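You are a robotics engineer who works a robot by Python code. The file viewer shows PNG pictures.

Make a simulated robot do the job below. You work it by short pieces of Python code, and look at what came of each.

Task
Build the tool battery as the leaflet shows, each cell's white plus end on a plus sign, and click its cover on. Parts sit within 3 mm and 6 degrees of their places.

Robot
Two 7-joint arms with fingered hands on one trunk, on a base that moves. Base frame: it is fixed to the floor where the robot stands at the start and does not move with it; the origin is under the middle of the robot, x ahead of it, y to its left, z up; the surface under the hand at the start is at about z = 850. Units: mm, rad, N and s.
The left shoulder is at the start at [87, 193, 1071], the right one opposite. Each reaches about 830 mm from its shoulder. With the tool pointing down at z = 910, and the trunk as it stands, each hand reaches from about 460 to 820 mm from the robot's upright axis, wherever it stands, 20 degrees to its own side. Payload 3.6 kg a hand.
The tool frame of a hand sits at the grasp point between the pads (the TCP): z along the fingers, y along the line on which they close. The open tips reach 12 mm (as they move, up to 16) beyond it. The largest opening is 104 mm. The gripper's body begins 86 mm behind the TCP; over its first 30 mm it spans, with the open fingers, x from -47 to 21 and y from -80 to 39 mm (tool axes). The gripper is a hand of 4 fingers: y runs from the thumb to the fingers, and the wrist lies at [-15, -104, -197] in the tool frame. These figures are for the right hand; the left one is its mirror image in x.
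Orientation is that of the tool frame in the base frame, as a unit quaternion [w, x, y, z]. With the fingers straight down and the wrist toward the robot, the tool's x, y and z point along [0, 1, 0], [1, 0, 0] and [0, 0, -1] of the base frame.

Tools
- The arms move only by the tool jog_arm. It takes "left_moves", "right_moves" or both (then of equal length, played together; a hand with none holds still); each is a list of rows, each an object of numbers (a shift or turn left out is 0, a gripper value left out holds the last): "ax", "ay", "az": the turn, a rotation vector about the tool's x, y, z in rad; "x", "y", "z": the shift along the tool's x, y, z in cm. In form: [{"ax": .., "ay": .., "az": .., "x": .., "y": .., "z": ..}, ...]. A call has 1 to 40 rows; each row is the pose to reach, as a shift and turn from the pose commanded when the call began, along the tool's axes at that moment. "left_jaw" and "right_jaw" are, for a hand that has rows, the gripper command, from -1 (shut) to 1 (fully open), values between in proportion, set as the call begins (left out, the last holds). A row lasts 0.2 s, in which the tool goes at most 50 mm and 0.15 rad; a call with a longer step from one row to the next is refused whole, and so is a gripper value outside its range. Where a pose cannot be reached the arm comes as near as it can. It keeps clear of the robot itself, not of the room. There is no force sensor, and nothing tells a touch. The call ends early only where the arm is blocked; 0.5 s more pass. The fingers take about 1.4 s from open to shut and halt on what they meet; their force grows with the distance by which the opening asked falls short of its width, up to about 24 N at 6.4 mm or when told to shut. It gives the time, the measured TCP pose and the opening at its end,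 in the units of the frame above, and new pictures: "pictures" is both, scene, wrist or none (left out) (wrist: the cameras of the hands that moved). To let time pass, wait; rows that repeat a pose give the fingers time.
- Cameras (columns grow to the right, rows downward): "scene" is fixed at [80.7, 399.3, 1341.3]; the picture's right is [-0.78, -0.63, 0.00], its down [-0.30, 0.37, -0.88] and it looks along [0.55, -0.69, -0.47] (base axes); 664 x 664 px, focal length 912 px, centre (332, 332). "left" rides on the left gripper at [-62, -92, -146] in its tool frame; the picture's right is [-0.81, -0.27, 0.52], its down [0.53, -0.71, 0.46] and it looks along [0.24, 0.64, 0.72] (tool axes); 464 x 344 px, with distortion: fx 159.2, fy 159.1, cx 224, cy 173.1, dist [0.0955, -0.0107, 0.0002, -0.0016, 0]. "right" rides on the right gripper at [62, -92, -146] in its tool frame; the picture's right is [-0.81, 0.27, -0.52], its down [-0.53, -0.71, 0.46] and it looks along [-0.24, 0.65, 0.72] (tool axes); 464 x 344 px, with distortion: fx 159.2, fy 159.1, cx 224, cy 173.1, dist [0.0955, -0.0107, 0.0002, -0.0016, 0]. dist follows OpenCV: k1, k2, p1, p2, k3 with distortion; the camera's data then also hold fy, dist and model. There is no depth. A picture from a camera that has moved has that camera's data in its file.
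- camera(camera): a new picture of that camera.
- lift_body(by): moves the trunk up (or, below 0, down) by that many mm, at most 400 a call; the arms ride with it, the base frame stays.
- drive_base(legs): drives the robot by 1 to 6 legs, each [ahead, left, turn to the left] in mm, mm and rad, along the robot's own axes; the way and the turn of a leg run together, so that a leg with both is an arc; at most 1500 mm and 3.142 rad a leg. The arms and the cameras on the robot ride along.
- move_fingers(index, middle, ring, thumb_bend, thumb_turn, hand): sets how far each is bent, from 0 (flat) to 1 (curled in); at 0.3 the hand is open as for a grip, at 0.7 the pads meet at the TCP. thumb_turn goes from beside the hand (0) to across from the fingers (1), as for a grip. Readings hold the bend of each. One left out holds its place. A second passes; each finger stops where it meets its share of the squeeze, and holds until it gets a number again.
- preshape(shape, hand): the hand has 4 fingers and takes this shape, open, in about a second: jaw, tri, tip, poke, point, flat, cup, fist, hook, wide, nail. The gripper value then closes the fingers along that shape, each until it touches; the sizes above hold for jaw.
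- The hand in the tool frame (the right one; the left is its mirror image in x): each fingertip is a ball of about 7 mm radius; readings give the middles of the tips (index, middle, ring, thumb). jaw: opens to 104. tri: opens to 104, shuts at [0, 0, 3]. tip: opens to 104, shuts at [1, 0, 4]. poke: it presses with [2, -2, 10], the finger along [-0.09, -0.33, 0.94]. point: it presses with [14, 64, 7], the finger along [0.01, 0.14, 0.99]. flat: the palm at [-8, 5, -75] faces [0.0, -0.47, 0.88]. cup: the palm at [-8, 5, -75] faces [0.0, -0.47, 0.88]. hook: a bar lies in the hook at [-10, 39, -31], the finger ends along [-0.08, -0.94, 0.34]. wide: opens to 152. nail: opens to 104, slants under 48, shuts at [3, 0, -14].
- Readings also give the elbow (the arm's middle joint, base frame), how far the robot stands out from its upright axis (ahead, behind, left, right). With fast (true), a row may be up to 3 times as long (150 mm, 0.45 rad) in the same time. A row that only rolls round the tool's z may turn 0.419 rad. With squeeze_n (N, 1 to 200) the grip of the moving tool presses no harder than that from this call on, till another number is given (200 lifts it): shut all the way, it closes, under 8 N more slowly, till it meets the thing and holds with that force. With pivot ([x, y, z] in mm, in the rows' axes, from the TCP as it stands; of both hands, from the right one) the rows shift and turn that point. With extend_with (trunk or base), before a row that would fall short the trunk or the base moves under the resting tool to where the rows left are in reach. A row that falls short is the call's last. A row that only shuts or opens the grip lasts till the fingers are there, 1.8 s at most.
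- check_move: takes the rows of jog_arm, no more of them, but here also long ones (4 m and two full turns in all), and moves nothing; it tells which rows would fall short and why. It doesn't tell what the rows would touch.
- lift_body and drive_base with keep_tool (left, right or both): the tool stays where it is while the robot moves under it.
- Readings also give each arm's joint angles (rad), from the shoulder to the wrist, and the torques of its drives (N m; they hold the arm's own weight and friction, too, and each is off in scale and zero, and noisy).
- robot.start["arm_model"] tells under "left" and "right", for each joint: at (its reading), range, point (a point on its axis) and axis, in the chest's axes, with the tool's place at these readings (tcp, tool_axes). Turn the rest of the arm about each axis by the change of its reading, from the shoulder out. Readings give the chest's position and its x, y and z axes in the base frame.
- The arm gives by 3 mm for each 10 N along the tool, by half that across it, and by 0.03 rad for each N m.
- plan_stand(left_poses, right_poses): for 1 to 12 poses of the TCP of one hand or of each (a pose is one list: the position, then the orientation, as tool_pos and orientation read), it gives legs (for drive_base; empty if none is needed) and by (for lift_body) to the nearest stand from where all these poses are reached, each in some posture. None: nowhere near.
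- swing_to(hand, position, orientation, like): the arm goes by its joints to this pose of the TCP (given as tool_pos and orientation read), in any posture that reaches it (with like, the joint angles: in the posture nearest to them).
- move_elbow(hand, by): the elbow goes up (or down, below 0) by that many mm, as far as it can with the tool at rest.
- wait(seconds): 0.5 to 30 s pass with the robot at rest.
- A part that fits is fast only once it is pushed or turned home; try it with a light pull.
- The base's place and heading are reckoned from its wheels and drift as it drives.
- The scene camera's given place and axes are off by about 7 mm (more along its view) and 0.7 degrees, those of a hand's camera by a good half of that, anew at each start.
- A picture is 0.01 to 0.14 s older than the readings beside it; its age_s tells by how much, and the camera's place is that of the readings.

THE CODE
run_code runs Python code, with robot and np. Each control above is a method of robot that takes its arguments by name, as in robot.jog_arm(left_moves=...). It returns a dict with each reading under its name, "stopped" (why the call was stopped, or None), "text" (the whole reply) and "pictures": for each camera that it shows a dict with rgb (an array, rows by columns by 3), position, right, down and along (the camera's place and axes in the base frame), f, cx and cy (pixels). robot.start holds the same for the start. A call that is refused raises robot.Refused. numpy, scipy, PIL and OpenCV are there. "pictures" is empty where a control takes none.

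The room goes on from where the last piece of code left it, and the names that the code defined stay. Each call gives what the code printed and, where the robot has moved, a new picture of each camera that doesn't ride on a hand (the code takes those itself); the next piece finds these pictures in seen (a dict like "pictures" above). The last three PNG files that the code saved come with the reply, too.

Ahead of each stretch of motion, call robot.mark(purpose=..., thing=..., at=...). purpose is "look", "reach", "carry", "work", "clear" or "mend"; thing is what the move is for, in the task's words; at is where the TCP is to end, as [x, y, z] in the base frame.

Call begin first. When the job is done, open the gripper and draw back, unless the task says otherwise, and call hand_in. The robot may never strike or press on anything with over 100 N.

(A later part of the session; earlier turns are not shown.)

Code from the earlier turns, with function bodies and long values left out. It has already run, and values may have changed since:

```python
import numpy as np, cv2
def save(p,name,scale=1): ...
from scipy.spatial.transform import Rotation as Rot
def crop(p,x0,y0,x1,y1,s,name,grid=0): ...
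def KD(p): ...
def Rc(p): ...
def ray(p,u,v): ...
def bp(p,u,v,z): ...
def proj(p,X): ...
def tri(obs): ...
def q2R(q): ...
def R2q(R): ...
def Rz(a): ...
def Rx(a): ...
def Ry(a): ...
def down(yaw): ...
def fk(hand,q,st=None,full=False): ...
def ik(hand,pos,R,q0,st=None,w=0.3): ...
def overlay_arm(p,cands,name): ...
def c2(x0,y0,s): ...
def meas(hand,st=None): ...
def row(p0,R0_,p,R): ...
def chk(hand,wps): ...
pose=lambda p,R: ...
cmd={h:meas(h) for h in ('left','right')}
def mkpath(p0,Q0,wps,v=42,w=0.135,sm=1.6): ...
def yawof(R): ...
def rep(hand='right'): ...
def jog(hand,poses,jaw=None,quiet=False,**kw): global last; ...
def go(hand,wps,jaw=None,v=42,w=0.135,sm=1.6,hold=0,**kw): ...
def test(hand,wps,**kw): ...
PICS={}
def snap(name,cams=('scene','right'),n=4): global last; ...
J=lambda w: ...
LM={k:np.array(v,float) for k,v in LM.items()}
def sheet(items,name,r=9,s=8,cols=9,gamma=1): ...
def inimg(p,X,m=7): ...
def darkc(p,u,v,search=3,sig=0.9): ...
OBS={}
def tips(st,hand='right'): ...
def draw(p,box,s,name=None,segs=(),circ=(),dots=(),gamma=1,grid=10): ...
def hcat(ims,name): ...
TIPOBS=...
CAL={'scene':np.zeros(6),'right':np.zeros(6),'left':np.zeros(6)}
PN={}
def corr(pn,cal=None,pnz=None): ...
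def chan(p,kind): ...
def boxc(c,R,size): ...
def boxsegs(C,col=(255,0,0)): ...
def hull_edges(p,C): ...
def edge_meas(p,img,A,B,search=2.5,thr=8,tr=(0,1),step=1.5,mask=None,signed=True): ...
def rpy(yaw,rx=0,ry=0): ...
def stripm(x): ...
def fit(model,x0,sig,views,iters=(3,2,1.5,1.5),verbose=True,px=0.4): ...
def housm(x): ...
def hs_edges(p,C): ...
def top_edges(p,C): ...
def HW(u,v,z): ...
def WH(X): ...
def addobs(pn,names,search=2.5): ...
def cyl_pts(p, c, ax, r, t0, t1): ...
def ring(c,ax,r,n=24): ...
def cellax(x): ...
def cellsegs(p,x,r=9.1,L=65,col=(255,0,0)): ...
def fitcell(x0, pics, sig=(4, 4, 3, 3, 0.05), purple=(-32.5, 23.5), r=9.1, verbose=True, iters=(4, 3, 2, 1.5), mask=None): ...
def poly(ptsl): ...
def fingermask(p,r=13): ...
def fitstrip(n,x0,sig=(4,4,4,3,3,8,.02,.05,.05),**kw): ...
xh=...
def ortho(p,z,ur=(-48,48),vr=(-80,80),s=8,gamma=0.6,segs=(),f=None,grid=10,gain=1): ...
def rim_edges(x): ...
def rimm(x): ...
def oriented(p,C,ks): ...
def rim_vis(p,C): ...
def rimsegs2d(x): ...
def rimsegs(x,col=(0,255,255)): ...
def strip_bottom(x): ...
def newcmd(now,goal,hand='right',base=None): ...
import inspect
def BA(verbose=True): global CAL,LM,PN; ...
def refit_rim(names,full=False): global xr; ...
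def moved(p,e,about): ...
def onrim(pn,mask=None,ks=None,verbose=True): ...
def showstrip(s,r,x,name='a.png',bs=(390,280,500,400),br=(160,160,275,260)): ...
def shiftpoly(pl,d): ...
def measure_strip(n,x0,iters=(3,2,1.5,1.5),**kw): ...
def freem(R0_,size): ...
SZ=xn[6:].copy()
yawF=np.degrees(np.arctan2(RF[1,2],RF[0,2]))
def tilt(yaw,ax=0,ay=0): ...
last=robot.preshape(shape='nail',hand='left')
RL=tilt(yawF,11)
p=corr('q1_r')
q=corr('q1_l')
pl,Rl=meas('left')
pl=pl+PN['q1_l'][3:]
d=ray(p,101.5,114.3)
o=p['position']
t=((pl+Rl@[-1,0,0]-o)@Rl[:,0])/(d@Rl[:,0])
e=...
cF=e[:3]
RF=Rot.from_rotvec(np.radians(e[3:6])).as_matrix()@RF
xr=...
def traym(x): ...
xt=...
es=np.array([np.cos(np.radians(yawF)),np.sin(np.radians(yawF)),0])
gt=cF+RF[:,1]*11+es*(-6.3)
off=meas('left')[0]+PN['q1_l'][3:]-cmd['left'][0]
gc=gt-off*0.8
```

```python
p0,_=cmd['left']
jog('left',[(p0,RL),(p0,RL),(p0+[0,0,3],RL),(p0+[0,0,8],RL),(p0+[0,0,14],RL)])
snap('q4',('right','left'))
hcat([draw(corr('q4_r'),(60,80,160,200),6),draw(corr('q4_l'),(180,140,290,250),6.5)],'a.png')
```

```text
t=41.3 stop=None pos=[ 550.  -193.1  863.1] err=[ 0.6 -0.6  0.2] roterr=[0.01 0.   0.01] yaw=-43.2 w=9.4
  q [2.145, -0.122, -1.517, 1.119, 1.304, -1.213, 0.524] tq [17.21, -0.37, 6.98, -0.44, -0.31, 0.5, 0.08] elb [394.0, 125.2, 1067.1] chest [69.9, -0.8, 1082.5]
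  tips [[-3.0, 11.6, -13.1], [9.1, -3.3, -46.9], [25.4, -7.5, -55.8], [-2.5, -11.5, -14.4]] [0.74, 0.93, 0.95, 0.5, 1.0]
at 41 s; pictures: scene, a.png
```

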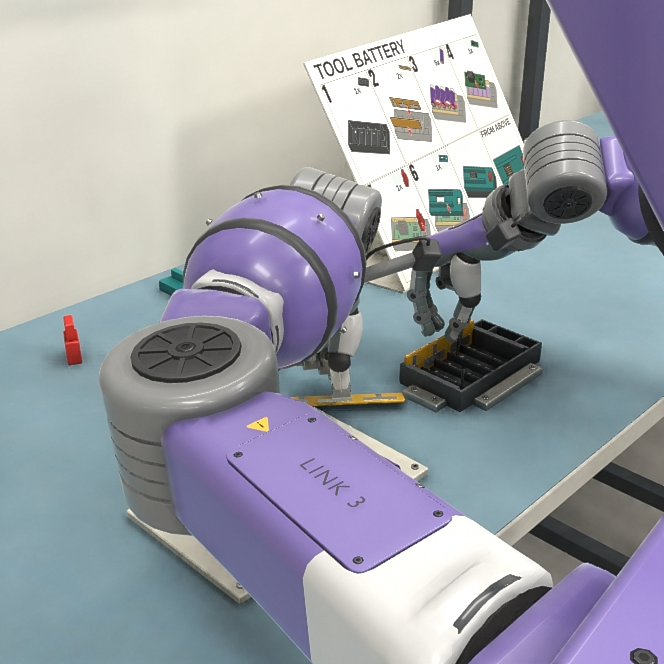

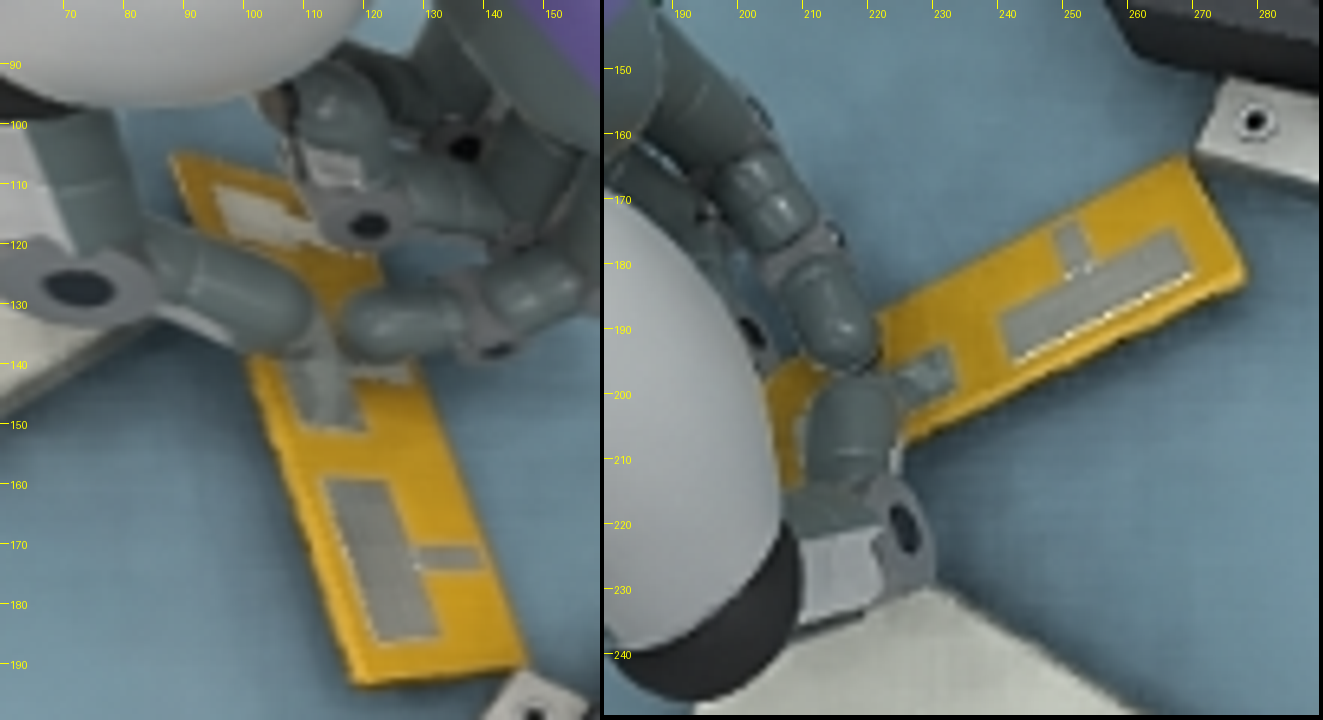

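```python
snap('q4',('scene','right','left'))
for n in('q2','q3','q4'):
    addobs(n+'_l',['s1','s2','s3'],search=3.5);addobs(n+'_r',['s2','s3','s4'],search=3.5)
sheet([(a,b,c) for (a,b),c in OBS.items() if a[:2] in('q2','q3','q4')],'b.png')
BA(False)
for n in('q2','q3','q4'): print(n,meas('left',PICS[n+'_l']['st'])[0]+PN[n+'_l'][3:])
def darkmask(p):
    o=chan(p,'orange');g=chan(p,'gray');b=p['rgb'][...,2]-p['rgb'][...,0]
    return None
mr=poly([(60,95),(86,110),(112,118),(105,100),(160,90),(160,142),(128,142),(98,142),(60,140)]);ml=poly([(150,150),(215,165),(224,188),(229,208),(236,230),(200,260),(150,260)])
for n in('q3','q4'):
    e=fit(freem(RF,SZ),np.r_[cF+[-1.5,1.5,-1.5],0,0,0],[3,3,3,8,8,8],[(corr(n+'_r'),'orange',hull_edges,12,mr),(corr(n+'_l'),'orange',hull_edges,12,ml)],iters=(6,4,3,2,1.5))
    c2_=e[:3];R2_=Rot.from_rotvec(np.radians(e[3:6])).as_matrix()@RF;print(boxc(c2_,R2_,SZ).round(1))
sg=boxsegs(boxc(c2_,R2_,SZ))
hcat([draw(corr('q4_r'),(60,80,160,200),6,segs=sg),draw(corr('q4_l'),(180,140,290,250),6.5,segs=sg)],'a.png')
draw(corr('q4_s'),(280,350,420,430),9,'c.png',segs=sg)
```

```text
rms 0.177 {('p1_s', 's3'): [-0.8, -0.1], ('p7_r', 't2'): [-0.0, -1.0], ('p8_r', 's1'): [-0.2, -0.8]}
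q2 [ 550.00909566 -192.17187873  851.17140962]
q3 [ 551.45019334 -193.70431408  847.41821406]
q4 [ 549.44746432 -192.27654735  863.18330993]
x [546.65, -202.81, 860.01, 1.82, -0.41, -3.0]
  sd [0.15, 0.14, 0.56, 0.56, 0.45, 0.22] n/med [(85, 0.1), (77, 0.08)]
[[ 496.6 -232.9  864.8]
 [ 515.4 -252.1  855.1]
 [ 578.5 -154.2  867.3]
 [ 597.2 -173.4  857.5]
 [ 496.1 -232.2  862.5]
 [ 514.8 -251.4  852.7]
 [ 577.9 -153.5  865. ]
 [ 596.7 -172.8  855.2]]
x [547.24, -203.66, 857.87, -1.1, -0.51, -4.22]
  sd [0.12, 0.07, 0.23, 0.22, 0.3, 0.11] n/med [(104, 0.08), (78, 0.1)]
[[ 496.6 -232.3  864.2]
 [ 514.9 -252.4  855.4]
 [ 580.1 -155.4  862.7]
 [ 598.4 -175.5  853.9]
 [ 496.  -231.8  861.8]
 [ 514.4 -251.9  853.1]
 [ 579.6 -154.9  860.3]
 [ 597.9 -175.   851.6]]
at 41 s; pictures: b.png, a.png, c.png
```

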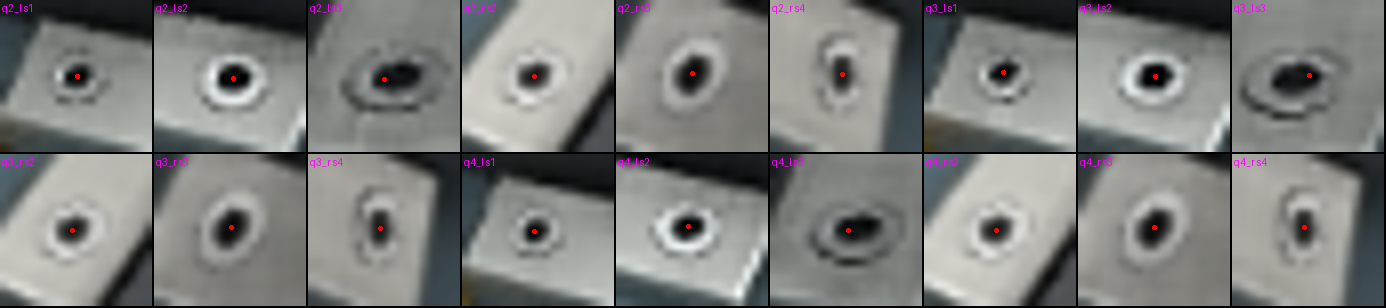

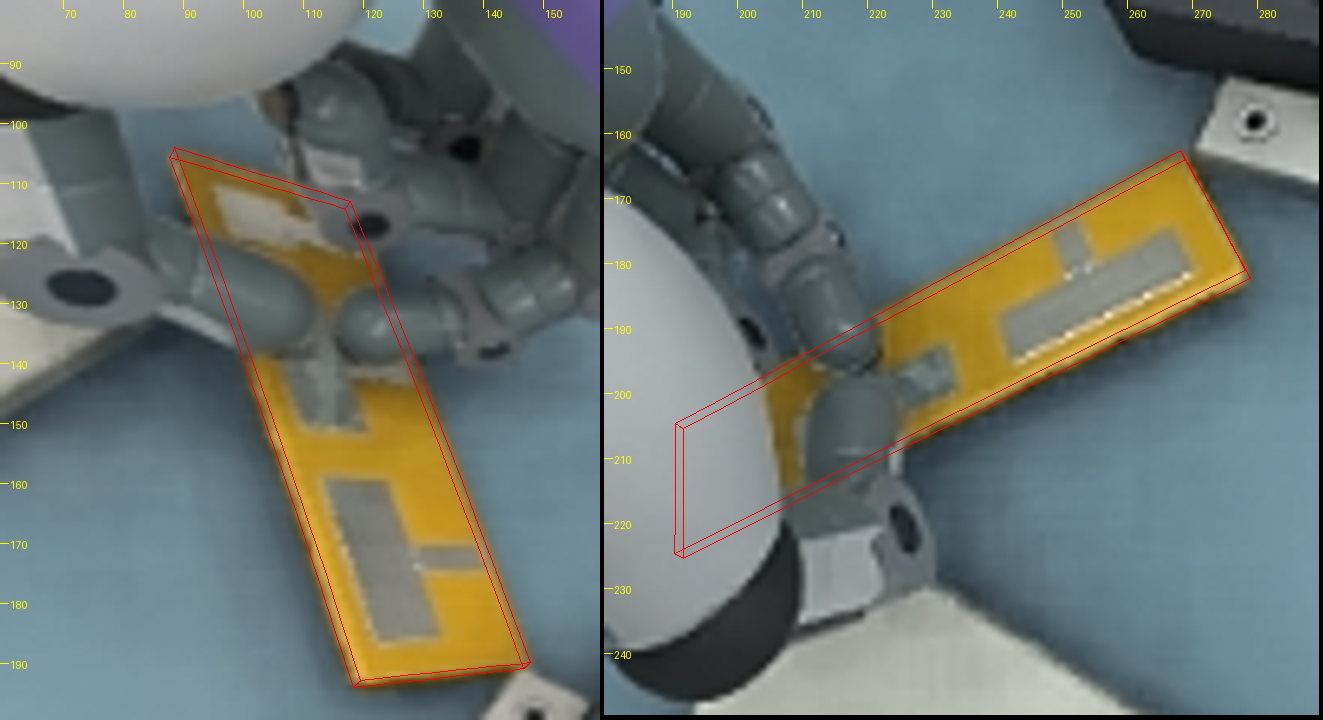

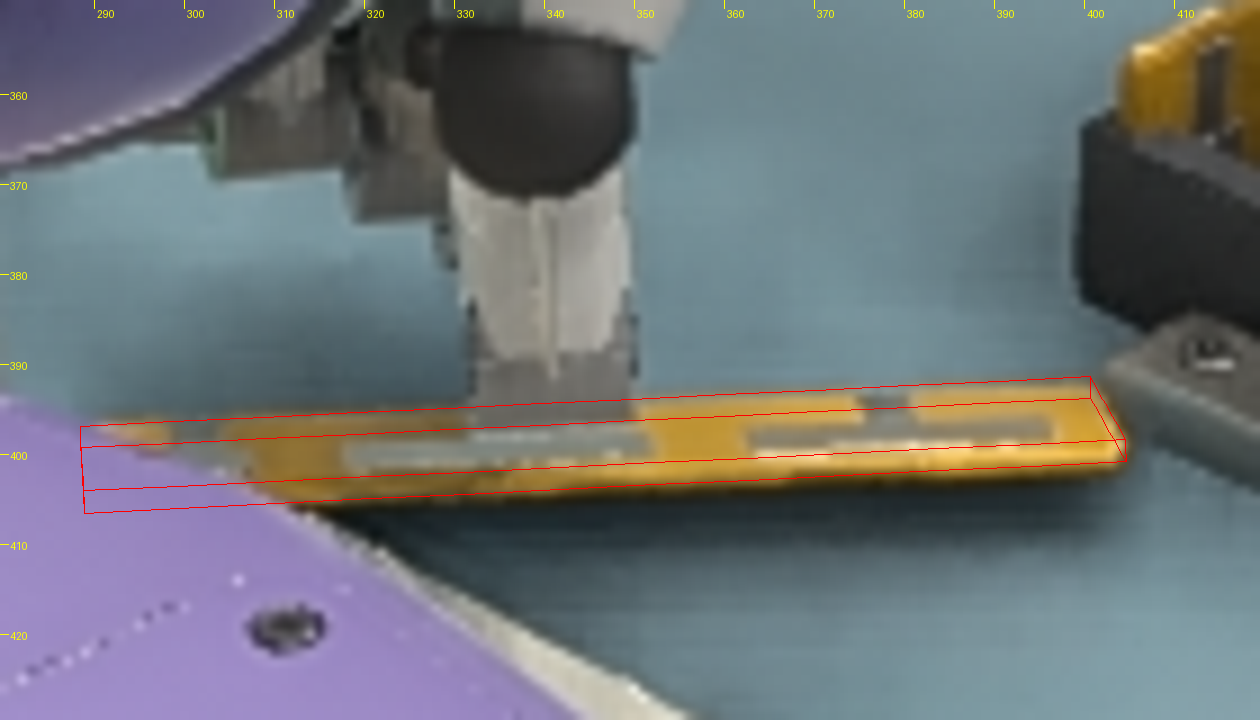

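```python
for n in('q2_l','q3_l','q4_l'): OBS[n,'s3']=darkc(PICS[n],*OBS[n,'s3'],search=3,sig=2.0)
TIPOBS=[t for t in TIPOBS if len(t)==3]
LT=[('q1_r',0,(156.6,116.2)),('q1_l',0,(209.2,178.3)),('q1_r',3,(95,103.3)),('q1_l',3,(221.2,221.5))]
src=inspect.getsource(BA) if False else None
def BA(verbose=True):
    global CAL,PN,LM
    hp=sorted({a for a,b in OBS if PICS[a]['cam']!='scene'});ln=sorted({b for a,b in OBS});allp=sorted({a for a,b in OBS}|{t[0] for t in TIPOBS})
    def un(x):
        cal={'scene':x[:6],'right':x[6:12],'left':x[12:18]};pnz={n:x[18+6*i:24+6*i] for i,n in enumerate(hp)};o=18+6*len(hp)
        return cal,pnz,{n:x[o+3*i:o+3*i+3] for i,n in enumerate(ln)}
    d=np.radians;byp={}
    for (a,b),uv in OBS.items(): byp.setdefault(a,[]).append((b,uv))
    Wt={}
    def f(x,det=False):
        cal,pnz,lm=un(x);C={n:corr(n,cal,pnz) for n in allp};r=[];D={}
        for a,l in byp.items():
            E=proj(C[a],[lm[b] for b,_ in l])-np.array([uv for _,uv in l])
            for (b,_),e in zip(l,E): r+=list(e/0.3*Wt.get((a,b),1));D[a,b]=e
        for a,i,uv in TIPOBS:
            c=C[a] if PICS[a]['cam']=='scene' else corr(a,cal,{})
            e=proj(c,tips(PICS[a]['st'])[i])[0]-uv;r+=list(e/1.2);D[a,i]=e
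        for a,i,uv in LT:
            X=tips(PICS[a]['st'],'left')[i]+pnz[a[:-1]+'l'][3:]
            e=proj(C[a],X)[0]-uv;r+=list(e/0.6);D[a,i]=e
        r+=list(cal['scene']/[d(.45),d(.45),d(.45),4,4,7])
        for h in('right','left'): r+=list(cal[h]/[d(.3),d(.3),d(.3),2.3,2.3,3.5])
        for n in hp: r+=list(pnz[n]/[d(.13),d(.13),d(.13),.8,.8,.5])
        for g in 'ts':
            z=np.array([lm[n][2] for n in ln if n[0]==g]);r+=list((z-z.mean())/0.1)
        r+=list((lm['t1']+lm['t3']-lm['t2']-lm['t4'])[:2]/0.1)
        r.append((lm['t1']-lm['t2'])@(lm['t3']-lm['t2'])/200/0.1)
        return D if det else np.array(r)
    x=np.r_[CAL['scene'],CAL['right'],CAL['left'],np.concatenate([PN.get(n,np.zeros(6)) for n in hp]),np.concatenate([LM[n] for n in ln])]
    for it in range(3):
        r=f(x);Jm=np.array([(f(x+np.eye(len(x))[k]*1e-5)-r)/1e-5 for k in range(len(x))]).T
        x=x-np.linalg.lstsq(Jm,r,rcond=None)[0]
        Wt.update({k:1/np.sqrt(1+(np.linalg.norm(e)/0.6)**2) for k,e in f(x,True).items()})
    CAL,PN,lm=un(x);LM.update(lm);D=f(x,True);sd=np.sqrt(np.diag(np.linalg.inv(Jm.T@Jm)))
    if verbose:
        for i,(k,v) in enumerate(CAL.items()): print(k,np.degrees(v[:3]).round(2),v[3:].round(1),'sd',sd[6*i+3:6*i+6].round(1))
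        print({k:v.round(1).tolist() for k,v in lm.items()})
        print({k:v.round(1).tolist() for k,v in D.items() if not isinstance(k[1],str)})
    print('rms',np.sqrt(np.mean([v**2 for k,v in D.items() if isinstance(k[1],str)])).round(3),{k:v.round(1).tolist() for k,v in D.items() if np.abs(v).max()>0.7 and isinstance(k[1],str)})
BA()
for n in('q2','q3','q4'): print(n,meas('left',PICS[n+'_l']['st'])[0],PN[n+'_l'][3:].round(1))
hcat([draw(corr('q3_r'),(75,120,155,160),9),draw(corr('q3_l'),(195,165,245,225),9)],'a.png')
hcat([draw(corr('q2_r'),(75,120,155,160),9),draw(corr('q2_l'),(195,165,245,225),9)],'b.png')
hcat([draw(corr('q4_r'),(75,110,155,150),9),draw(corr('q4_l'),(195,165,245,225),9)],'c.png')
```

```text
scene [0.12 0.15 0.17] [-0.2  2.7 -5.3] sd [1.8 1.8 1.5]
right [-0.03 -0.14  0.07] [ 1.8  0.9 -5.2] sd [0.6 0.6 0.7]
left [-0.01  0.14 -0.32] [ 1.5 -0.2 -2.1] sd [0.6 0.6 0.8]
{'s1': [503.4, -257.8, 860.6], 's2': [477.6, -255.5, 860.6], 's3': [439.3, -289.3, 860.6], 's4': [431.6, -370.5, 860.6], 's5': [534.9, -298.2, 860.6], 's6': [527.6, -379.8, 860.6], 't1': [574.6, 37.9, 860.8], 't2': [555.6, -162.6, 860.8], 't3': [429.4, -150.7, 860.8], 't4': [448.4, 49.9, 860.8]}
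{('p3_s', 0): [1.4, 1.2], ('p3_s', 1): [0.3, 0.6], ('p3_s', 3): [0.0, -0.8], ('p3_r', 0): [-0.4, 0.5], ('p3_r', 1): [-0.6, -0.4], ('p2_s', 0): [0.3, 0.3], ('p2_s', 1): [-0.3, 0.5], ('p2_s', 2): [0.8, -0.4], ('p2_s', 3): [-0.3, -1.1], ('p2_r', 0): [0.6, 0.6], ('p2_r', 1): [-0.0, 0.3], ('q1_r', 0): [0.3, 0.0], ('q1_l', 0): [-0.2, 0.0], ('q1_r', 3): [0.1, 0.2], ('q1_l', 3): [-0.6, 0.3]}
rms 0.168 {('p1_s', 's3'): [-0.8, -0.1], ('p7_r', 't2'): [0.0, -1.0], ('p8_r', 's1'): [-0.2, -0.8]}
q2 [ 550.  -191.8  850.7] [ 0.1 -0.6 -0.1]
q3 [ 551.9 -193.6  848. ] [-1.1  0.   0.1]
q4 [ 550.  -193.1  863.1] [-0.5  0.7 -0.3]
at 41 s; pictures: a.png, b.png, c.png
```

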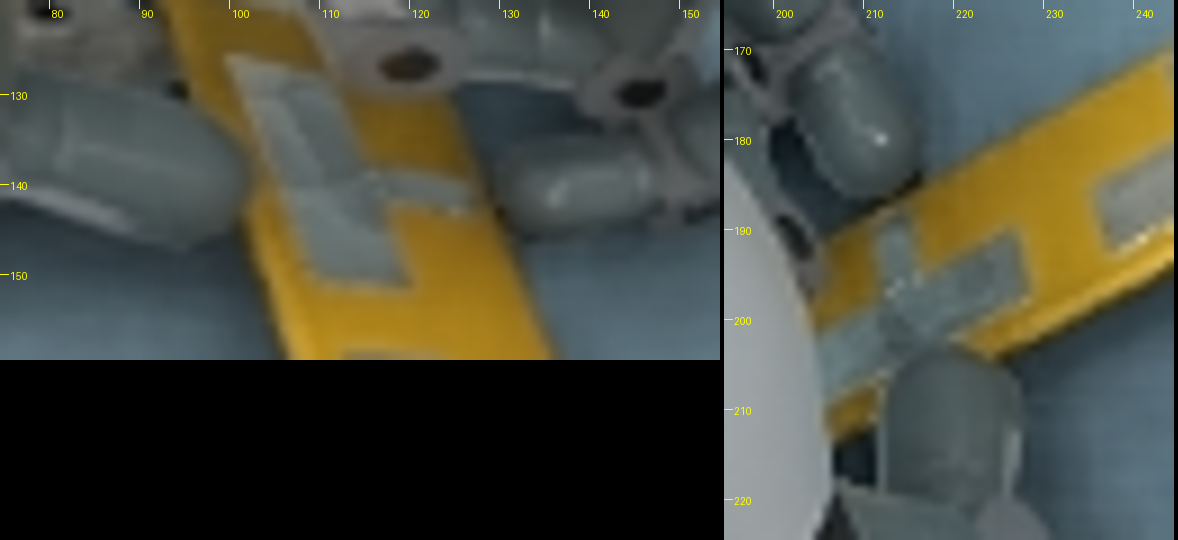

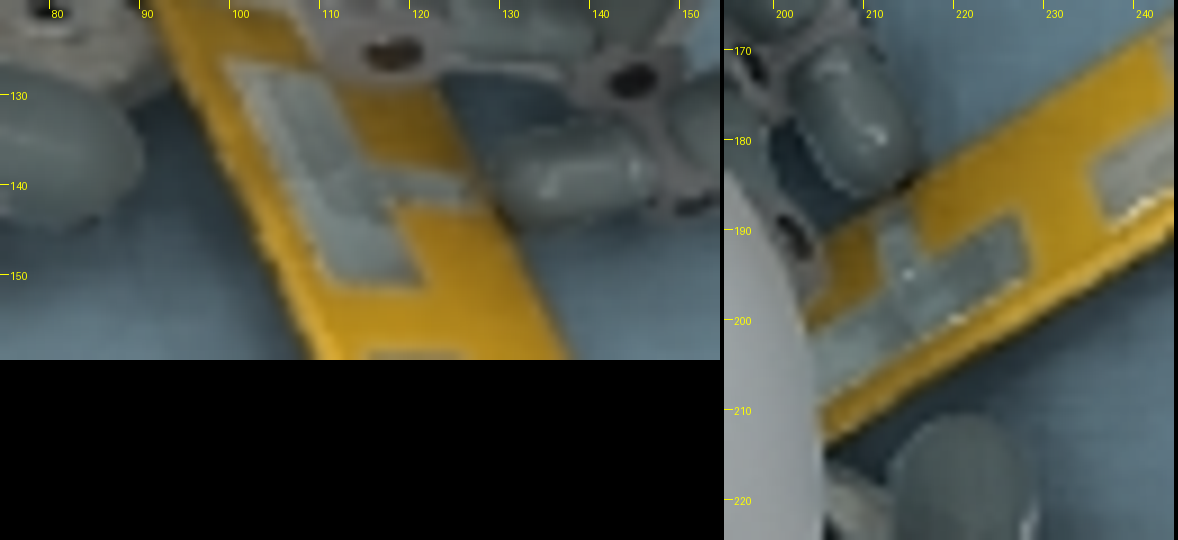

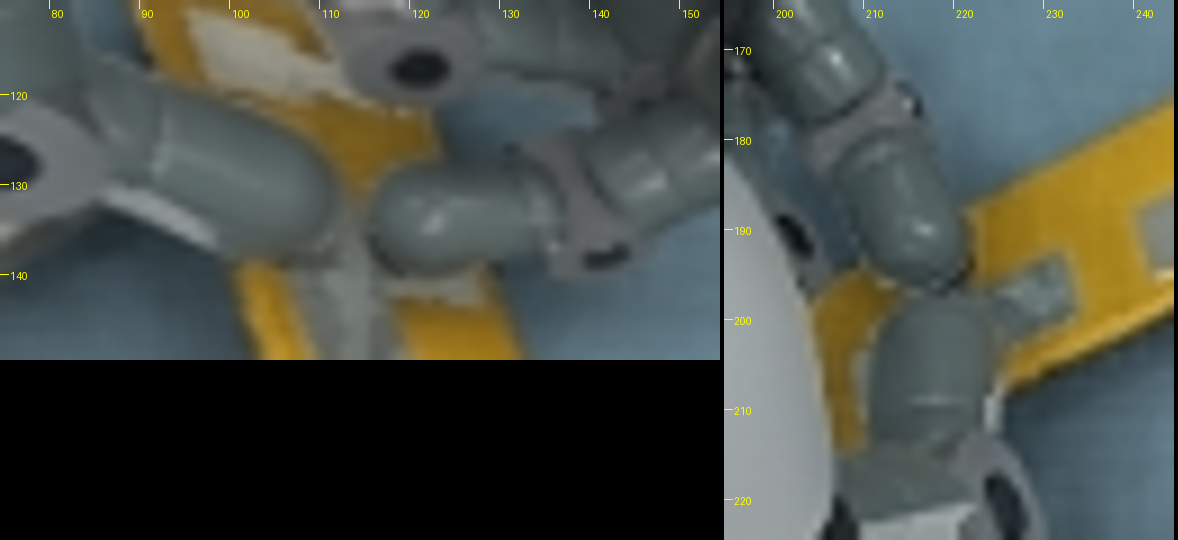

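```python
ST={}
for n in('q2','q3','q4'):
    vs=[(corr(n+'_r'),'orange',hull_edges,12,mr),(corr(n+'_l'),'orange',hull_edges,12,ml)]
    if n=='q4': vs.append((corr('q4_s'),'orange',hull_edges,12,poly([(280,380),(352,380),(352,398),(312,398),(312,415),(280,415)])))
    if n=='q2': vs+=[(corr(k),'orange',hull_edges,12) for k in('p15_s','p15_r')]
    e=fit(freem(RF,SZ),np.r_[cF,0,0,-3*(n!='q2')],[3,3,3,8,8,8],vs,iters=(5,3,2,1.5))
    ST[n]=(e[:3],Rot.from_rotvec(np.radians(e[3:6])).as_matrix()@RF)
for n,o in [('q2',[((134.5,139),(210,180.5)),((81,136.3),(221,219))]),('q3',[((135.5,140.4),(210.6,180.8)),((93,138.3),(219.5,210.5))])]:
    c,R=ST[n]
    for (a,b),i in zip(o,(0,3)):
        X,r=tri([(corr(n+'_r'),*a),(corr(n+'_l'),*b)]);Y=tips(PICS[n+'_l']['st'],'left')[i]+PN[n+'_l'][3:]
        print(n,i,X.round(1),Y.round(1),'in strip axes (back, along, top):',(R.T@(X-c)).round(1),(R.T@(Y-c)).round(1))
for n in ST: print(n,boxc(*ST[n],SZ)[[5,7,4,6]].round(1).tolist())
xt=fit(traym,xt,[2,2,2,1,3,3,2],[(corr(n),'warm',hull_edges,8) for n in('p15_s','p2_r','p0_r','q1_l','p5_r')])
```

```text
x [548.12, -203.95, 857.7, 0.18, 0.15, 0.07]
  sd [0.05, 0.05, 0.05, 0.1, 0.1, 0.06] n/med [(95, 0.12), (77, 0.11), (159, 0.1), (157, 0.1)]
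x [547.04, -203.08, 859.04, 0.84, -0.01, -3.29]
  sd [0.15, 0.14, 0.56, 0.55, 0.42, 0.21] n/med [(85, 0.08), (77, 0.05)]
x [547.84, -203.67, 857.27, -0.97, -0.93, -4.1]
  sd [0.07, 0.07, 0.07, 0.13, 0.16, 0.11] n/med [(103, 0.1), (78, 0.13), (99, 0.11)]
q2 0 [ 566.9 -210.4  862.1] [ 568.7 -212.4  859.7] in strip axes (back, along, top): [-10.2   8.1  15.7] [-8.8  7.8 19. ]
q2 3 [ 534.6 -176.8  867. ] [ 533.4 -176.7  870.3] in strip axes (back, along, top): [  0.6  10.6 -29.9] [ -2.2   9.8 -31.9]
q3 0 [ 566.3 -211.8  861.1] [ 569.  -213.6  857.7] in strip axes (back, along, top): [-8.5  7.9 17.8] [-6.3  8.7 21.9]
q3 3 [ 536.9 -185.6  870. ] [ 538.6 -185.2  866.6] in strip axes (back, along, top): [ -3.8   4.8 -22.2] [ -0.8   6.3 -20.2]
q2 [[518.9, -254.4, 852.1], [596.4, -171.4, 851.5], [499.2, -235.9, 861.5], [576.7, -153.0, 860.9]]
q3 [[514.9, -251.7, 852.8], [597.2, -173.4, 853.3], [496.3, -232.2, 862.4], [578.6, -153.9, 862.9]]
q4 [[515.1, -252.0, 852.1], [598.5, -174.9, 851.4], [496.7, -231.9, 860.8], [580.0, -154.8, 860.1]]
x [501.79, -56.32, 858.79, -5.35, 143.58, 219.15, 6.68]
  sd [0.02, 0.02, 0.06, 0.01, 0.07, 0.05, 0.09] n/med [(450, 0.1), (308, 0.09), (219, 0.34), (186, 0.08), (218, 0.11)]
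at 41 s; pictures: none, as the robot has not moved
```

```python
cF,RF=ST['q4'];yawF=np.degrees(np.arctan2(RF[1,2],RF[0,2]));print(yawF)
es=np.array([np.cos(np.radians(yawF)),np.sin(np.radians(yawF)),0]);RL=tilt(yawF,3)
gt=cF+RF[:,1]*7+es*(-3.2);gt[2]=842.0
gc=gt-[1.0,-0.4,-0.5]
robot.mark(purpose='mend',thing='fallen contact strip',at=gt.tolist())
jog('left',mkpath(*cmd['left'],[(gc+[0,0,18],RL)],w=0.05)+mkpath(gc+[0,0,18],RL,[(gc+[0,0,5],RL,5),(gc,RL,2.5)],sm=1),jaw=J(38),squeeze_n=5)
snap('q5',('right','left'))
hcat([draw(corr('q5_r'),(65,110,165,175),7.2),draw(corr('q5_l'),(185,160,255,240),8)],'a.png')
```

```text
-47.34812527098283
t=43.8 stop=None pos=[ 550.3 -195.5  846. ] err=[0.5 0.7 3.5] roterr=[-0.32  0.06 -0.04] yaw=-47.4 w=37.3
  q [2.108, -0.023, -1.557, 1.293, 1.201, -1.049, 0.574] tq [13.64, -0.13, 4.76, -1.08, -0.27, -0.14, -0.11] elb [396.4, 157.5, 1050.1] chest [70.1, 0.5, 1081.0]
  tips [[-1.1, 25.1, -12.8], [9.1, -3.3, -46.9], [25.4, -7.5, -55.8], [-2.0, -27.5, -15.5]] [0.66, 0.93, 0.95, 0.45, 1.0]
at 44 s; pictures: scene, a.png
```

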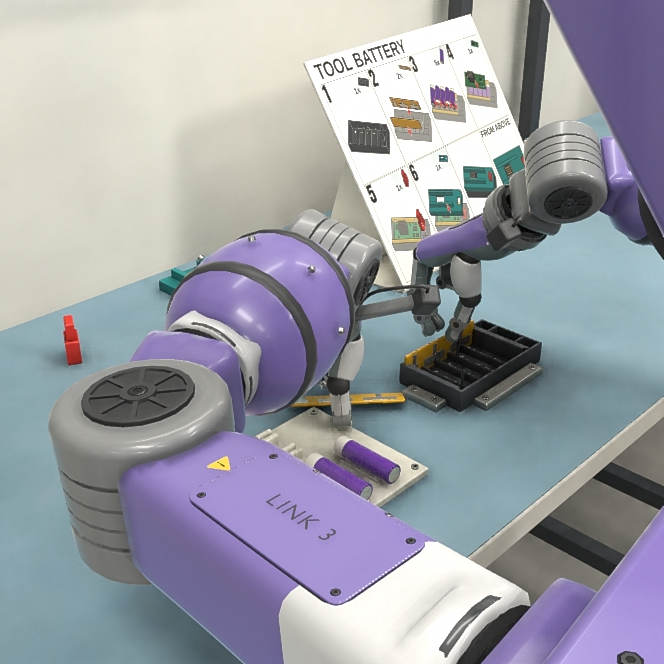

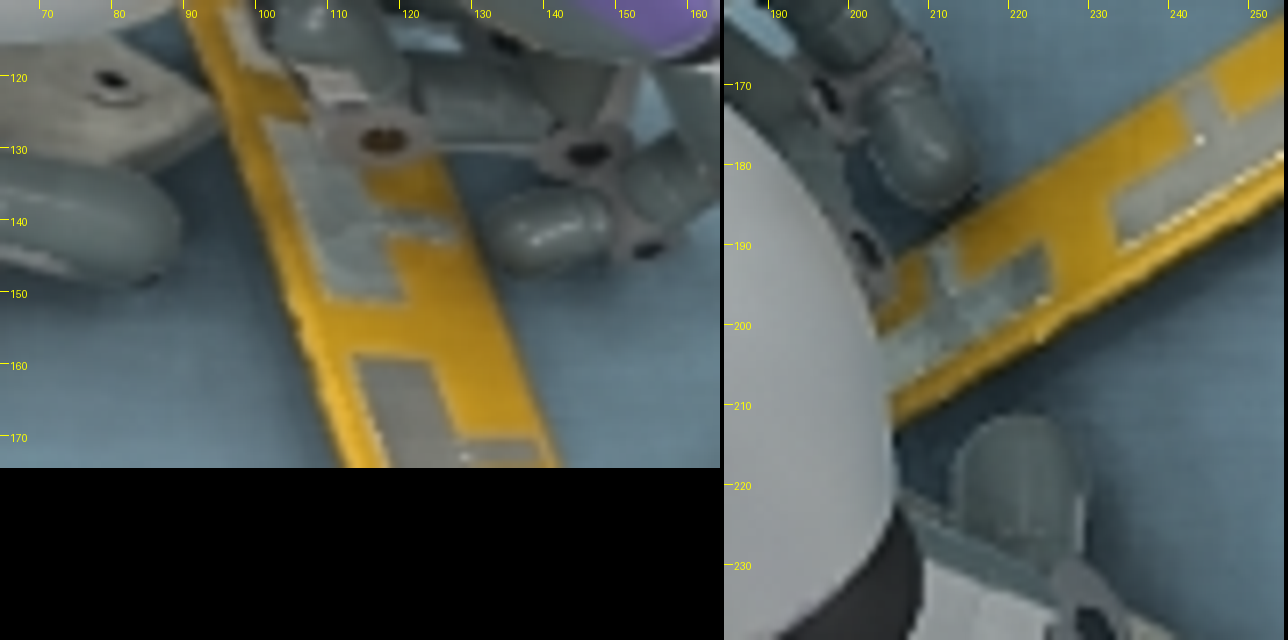

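```python
g2=gc+[0,0,2.2]
jog('left',[(g2,RL)]*9,jaw=-1,squeeze_n=5)
snap('q6',('right','left'))
hcat([draw(corr('q6_r'),(65,110,165,175),7.2),draw(corr('q6_l'),(185,160,255,240),8)],'a.png')
def fitfree(n,c,R,masks=(None,None),**kw):
    vs=[(corr(n+'_r'),'orange',hull_edges,12,masks[0]),(corr(n+'_l'),'orange',hull_edges,12,masks[1])]
    e=fit(freem(R,SZ),np.r_[c,0,0,0],[4,4,4,10,10,10],vs,iters=(5,3,2,1.5))
    c,R=e[:3],Rot.from_rotvec(np.radians(e[3:6])).as_matrix()@R;print(boxc(c,R,SZ)[[5,7,4,6]].round(1).tolist());return c,R
PN['q6_r']=PN['q4_r'].copy()
c6,R6=fitfree('q6',cF,RF,(mr,ml))
for i in(0,3): print((R6.T@(tips(last,'left')[i]-c6)).round(1))
```

```text
t=46.1 stop=None pos=[ 550.4 -194.9  845.7] err=[0.6 1.3 1. ] roterr=[-0.42  0.02  0.06] yaw=-47.3 w=22.7
  q [2.107, -0.021, -1.557, 1.297, 1.197, -1.047, 0.576] tq [15.95, 0.29, 6.97, -0.31, -0.31, 0.42, 0.12] elb [399.3, 154.3, 1054.1] chest [70.3, 0.7, 1080.9]
  tips [[-2.4, 17.6, -15.5], [9.4, -3.7, -54.2], [25.0, -6.3, -61.2], [-2.6, -17.1, -15.2]] [0.72, 0.97, 0.99, 0.5, 1.0]
x [546.65, -201.33, 859.51, 4.02, 1.49, -1.16]
  sd [0.12, 0.12, 0.35, 0.4, 0.4, 0.19] n/med [(81, 0.13), (72, 0.12)]
[[512.8, -248.5, 851.9], [597.7, -173.2, 854.3], [495.0, -228.8, 862.4], [579.9, -153.4, 864.8]]
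[-6.6  5.1 14.6]
[  4.9   4.3 -18.1]
at 46 s; pictures: scene, a.png
```

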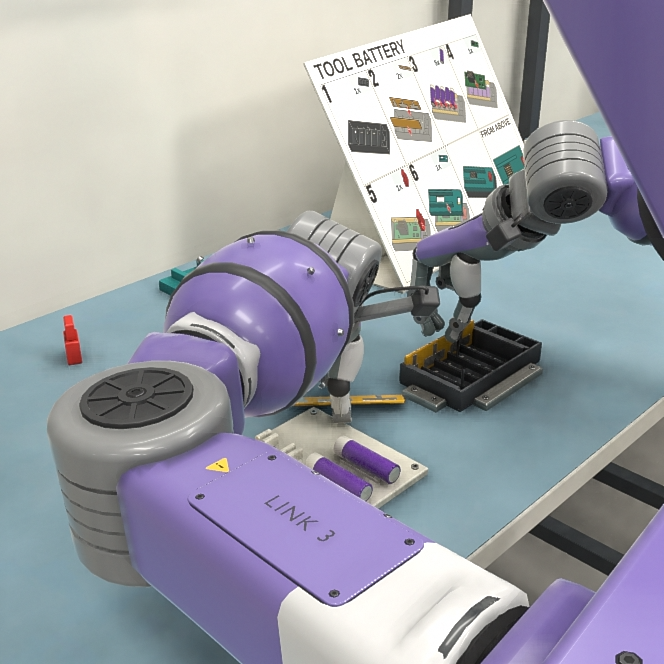

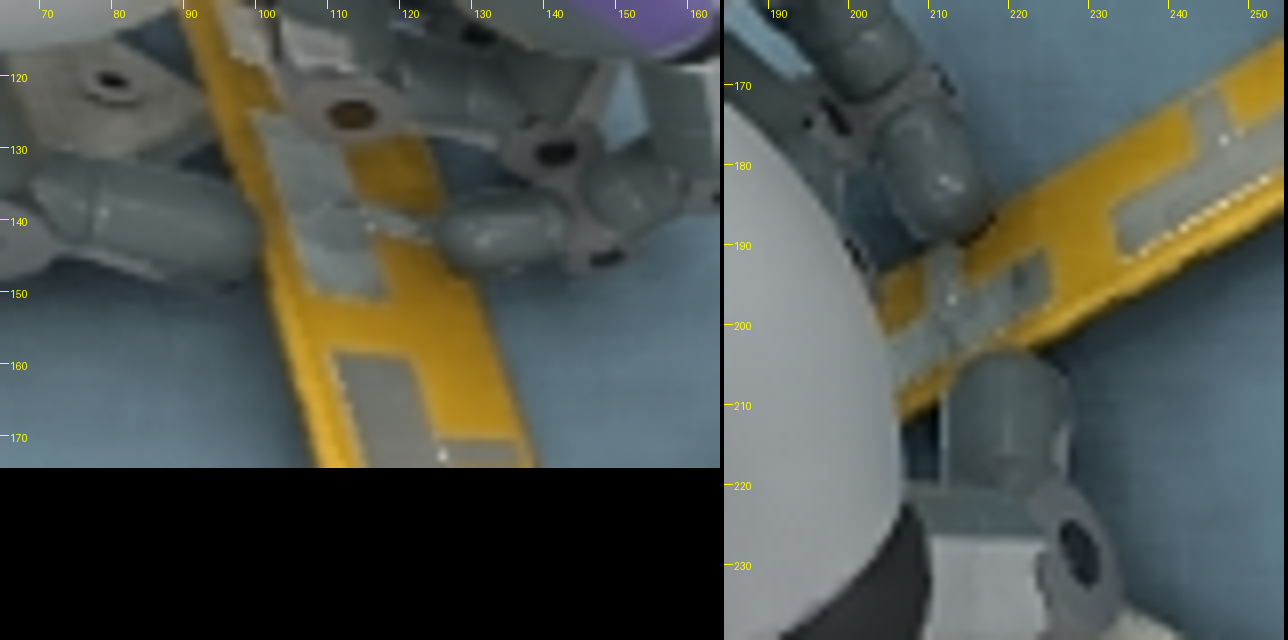

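```python
snap('q6',('scene','right','left'),n=6)
for n in('q5','q6'):
    addobs(n+'_l',['s1','s2'],search=3.5);addobs(n+'_r',['s2','s3','s4','t2'],search=3.5)
    OBS[n+'_l','s3']=darkc(PICS[n+'_l'],*proj(corr(n+'_l'),LM['s3'])[0],search=4,sig=2.0)
BA(False)
msn=poly([(280,380),(354,380),(354,430),(328,430),(328,400),(280,412)])
vs=[(corr('q6_r'),'orange',hull_edges,12,mr),(corr('q6_l'),'orange',hull_edges,12,ml),(corr('q6_s'),'orange',hull_edges,12,msn)]
e=fit(freem(R6,SZ),np.r_[c6,0,0,0],[4,4,4,10,10,10],vs,iters=(3,2,1.5))
c6,R6=e[:3],Rot.from_rotvec(np.radians(e[3:6])).as_matrix()@R6;print(boxc(c6,R6,SZ)[[5,7,4,6]].round(1).tolist())
T=[t+PN['q6_l'][3:] for t in tips(last,'left')]
for i in(0,3): print(T[i].round(1),(R6.T@(T[i]-c6)).round(1))
sg=boxsegs(boxc(c6,R6,SZ));cc=[(T[0],6.2),(T[3],7.6)]
hcat([draw(corr('q6_r'),(85,125,145,160),12,gamma=0.7),draw(corr('q6_l'),(198,172,238,222),12,gamma=0.7)],'a.png')
hcat([draw(corr('q6_r'),(85,125,145,160),12,segs=sg,circ=cc),draw(corr('q6_l'),(198,172,238,222),12,segs=sg,circ=cc)],'b.png')
hcat([draw(corr(n),(310,375,415,430),6.5) for n in('q4_s','q6_s')],'c.png')
```

```text
rms 0.161 {('p1_s', 's3'): [-0.8, -0.1], ('p7_r', 't2'): [0.0, -1.0], ('p8_r', 's1'): [-0.2, -0.8]}
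x [546.79, -201.72, 858.04, -1.62, 0.54, -0.39]
  sd [0.08, 0.09, 0.11, 0.15, 0.19, 0.15] n/med [(80, 0.09), (72, 0.14), (81, 0.16)]
[[512.5, -248.9, 852.1], [598.0, -174.1, 851.6], [495.0, -228.7, 862.2], [580.4, -153.9, 861.7]]
[ 560.4 -210.   860.4] [-7.6  4.8 13.4]
[ 536.8 -184.7  861.7] [  3.4   3.7 -19.5]
at 46 s; pictures: a.png, b.png, c.png
```

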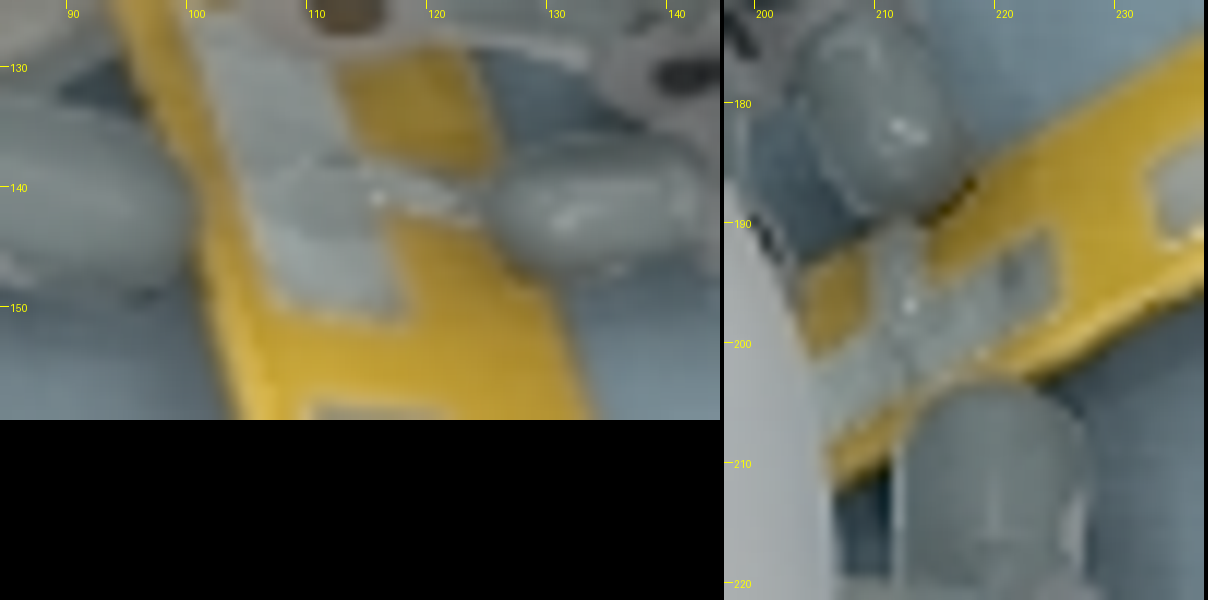

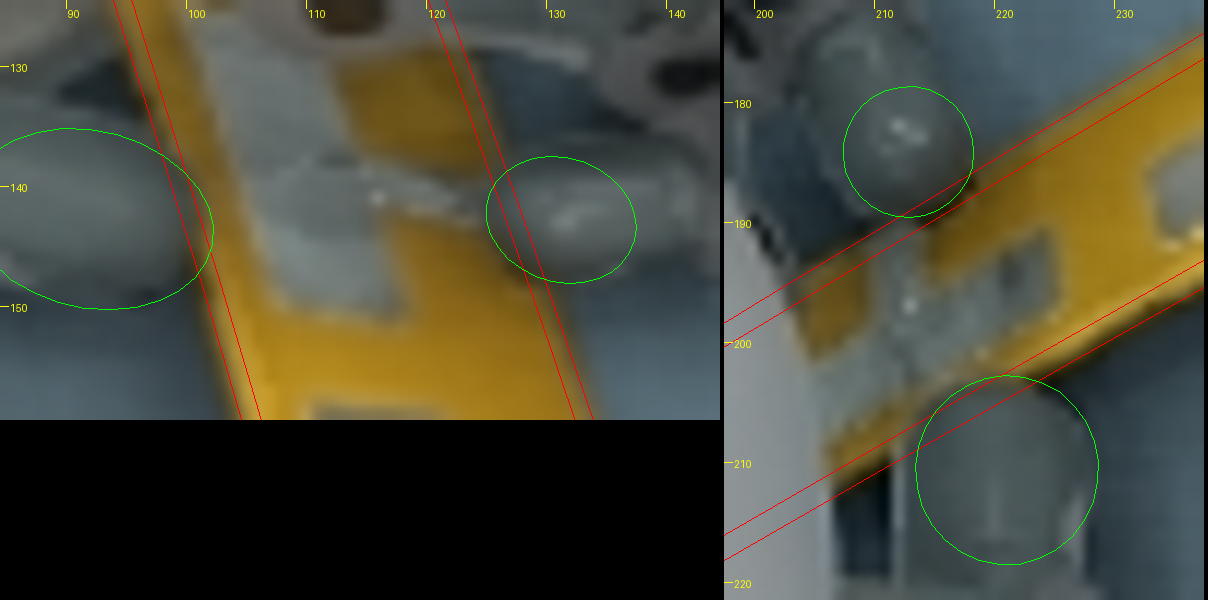

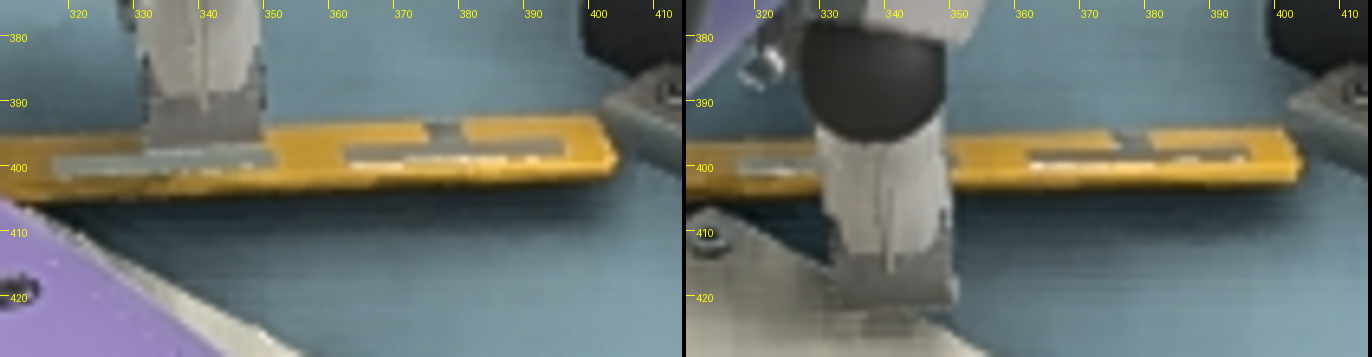

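```python
azL=np.degrees(np.arctan2(R6[1,1],R6[0,1]));print(azL)
gp=c6+R6[:,2]*(-4);gp[2]=862
ql=np.array(last['left_joint angles'])
for yaw in(azL,azL-15,azL-30):
    for lean in(0,10,20,30):
        R=down(yaw)@Ry(-lean)
        q,e=ik('left',gp,R,np.array([2.1,-0.2,-1.5,1.3,0.9,-1.7,1.9]));print(round(yaw),lean,R[:,2].round(2),q.round(2),round(e,1))
for lean in(0,15,30): test('left',[(cmd['left'][0]+[0,0,40],RL),(gp+[0,0,40],down(azL)@Ry(-lean)),(gp,down(azL)@Ry(-lean))])
```

```text
41.18945901863318
41 0 [ 0.  0. -1.] [ 2.14 -0.38 -1.57  1.01  0.97 -1.83  2.02] 24.2
41 10 [ 0.11 -0.13 -0.98] [ 2.09 -0.38 -1.53  1.06  0.84 -1.81  2.13] 0.0
41 20 [ 0.23 -0.26 -0.94] [ 2.05 -0.27 -1.53  1.28  0.73 -1.78  2.3 ] 0.0
41 30 [ 0.33 -0.38 -0.87] [ 1.99 -0.19 -1.54  1.46  0.59 -1.75  2.44] 0.0
26 0 [ 0.  0. -1.] [ 2.14 -0.38 -1.57  1.02  0.92 -1.73  1.81] 2.3
26 10 [ 0.08 -0.16 -0.98] [ 2.1  -0.26 -1.54  1.24  0.83 -1.69  1.97] 0.0
26 20 [ 0.15 -0.31 -0.94] [ 2.05 -0.15 -1.53  1.43  0.72 -1.63  2.12] 0.0
26 30 [ 0.22 -0.45 -0.87] [ 1.98 -0.06 -1.53  1.58  0.58 -1.56  2.25] 0.0
11 0 [ 0.  0. -1.] [ 2.14 -0.28 -1.57  1.18  0.89 -1.62  1.64] 0.0
11 10 [ 0.03 -0.17 -0.98] [ 2.1  -0.16 -1.54  1.37  0.83 -1.54  1.78] 0.0
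11 20 [ 0.07 -0.34 -0.94] [ 2.04 -0.05 -1.52  1.52  0.74 -1.45  1.9 ] 0.0
11 30 [ 0.1  -0.49 -0.87] [ 1.97  0.04 -1.5   1.64  0.62 -1.35  2.01] 0.0
15 rows: left hand would fall short: row 12, 13, 14, 15 (row 12: the arm would meet the robot's body; short by 2.0 mm and 0.175 rad; no clear posture reaches the last pose from here; it does with the base 0.0 mm ahead and -100.0 to the left; it does with the tool turned by [-0.262, 0.017, 0.0] rad about the base axes; with extend_with the robot looks for a place from which the rows are in reach)
16 rows: left hand would fall short: row 14, 15, 16 (row 14: the arm would meet the other arm; short by 2.0 mm and 0.052 rad; the last pose is in reach with the trunk moved by -50.0 mm; with extend_with the robot looks for a place from which the rows are in reach)
16 rows: every row is in reach
at 46 s; pictures: scene
```

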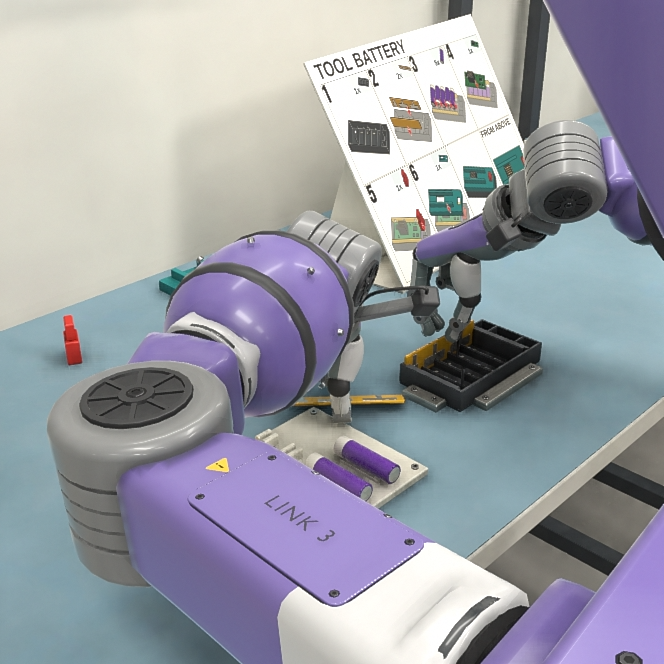

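```python
robot.mark(purpose='mend',thing='fallen contact strip',at=(cmd['left'][0]+[0,0,25]).tolist())
p0,Q0=cmd['left'];piv=np.array([563.,-172,p0[2]])
ps=[(piv+Rz(-a)@(p0-piv),Rz(-a)@Q0) for a in(1.5,3.5,5.5,7)]
jog('left',ps,quiet=True)
p1,Q1=ps[-1]
jog('left',[(p1+[0,0,1.5],Q1),(p1+[0,0,3],Q1),(p1+[0,0,4],Q1),(p1+[0,0,8],Q1),(p1+[0,0,18],Q1),(p1+[0,0,32],Q1)],jaw=J(44))
snap('q7',('scene','right','left'))
hcat([draw(corr('q7_r'),(55,90,175,210),5.5),draw(corr('q7_l'),(190,150,310,270),5.5)],'a.png')
```

```text
t=49.1 stop=None pos=[ 548.4 -195.6  876. ] err=[ 1.4 -1.2 -0.7] roterr=[-0.02  0.11  0.24] yaw=-54.1 w=43.7
  q [2.135, -0.017, -1.494, 1.278, 1.3, -1.079, 0.393] tq [17.69, -0.47, 7.7, -0.38, -0.25, 0.55, 0.18] elb [396.2, 158.8, 1061.6] chest [70.6, 0.6, 1080.9]
  tips [[-1.4, 29.4, -13.6], [9.1, -3.8, -47.2], [24.9, -7.0, -55.3], [-0.7, -30.3, -14.4]] [0.62, 0.93, 0.95, 0.4, 1.0]
at 49 s; pictures: scene, a.png
```

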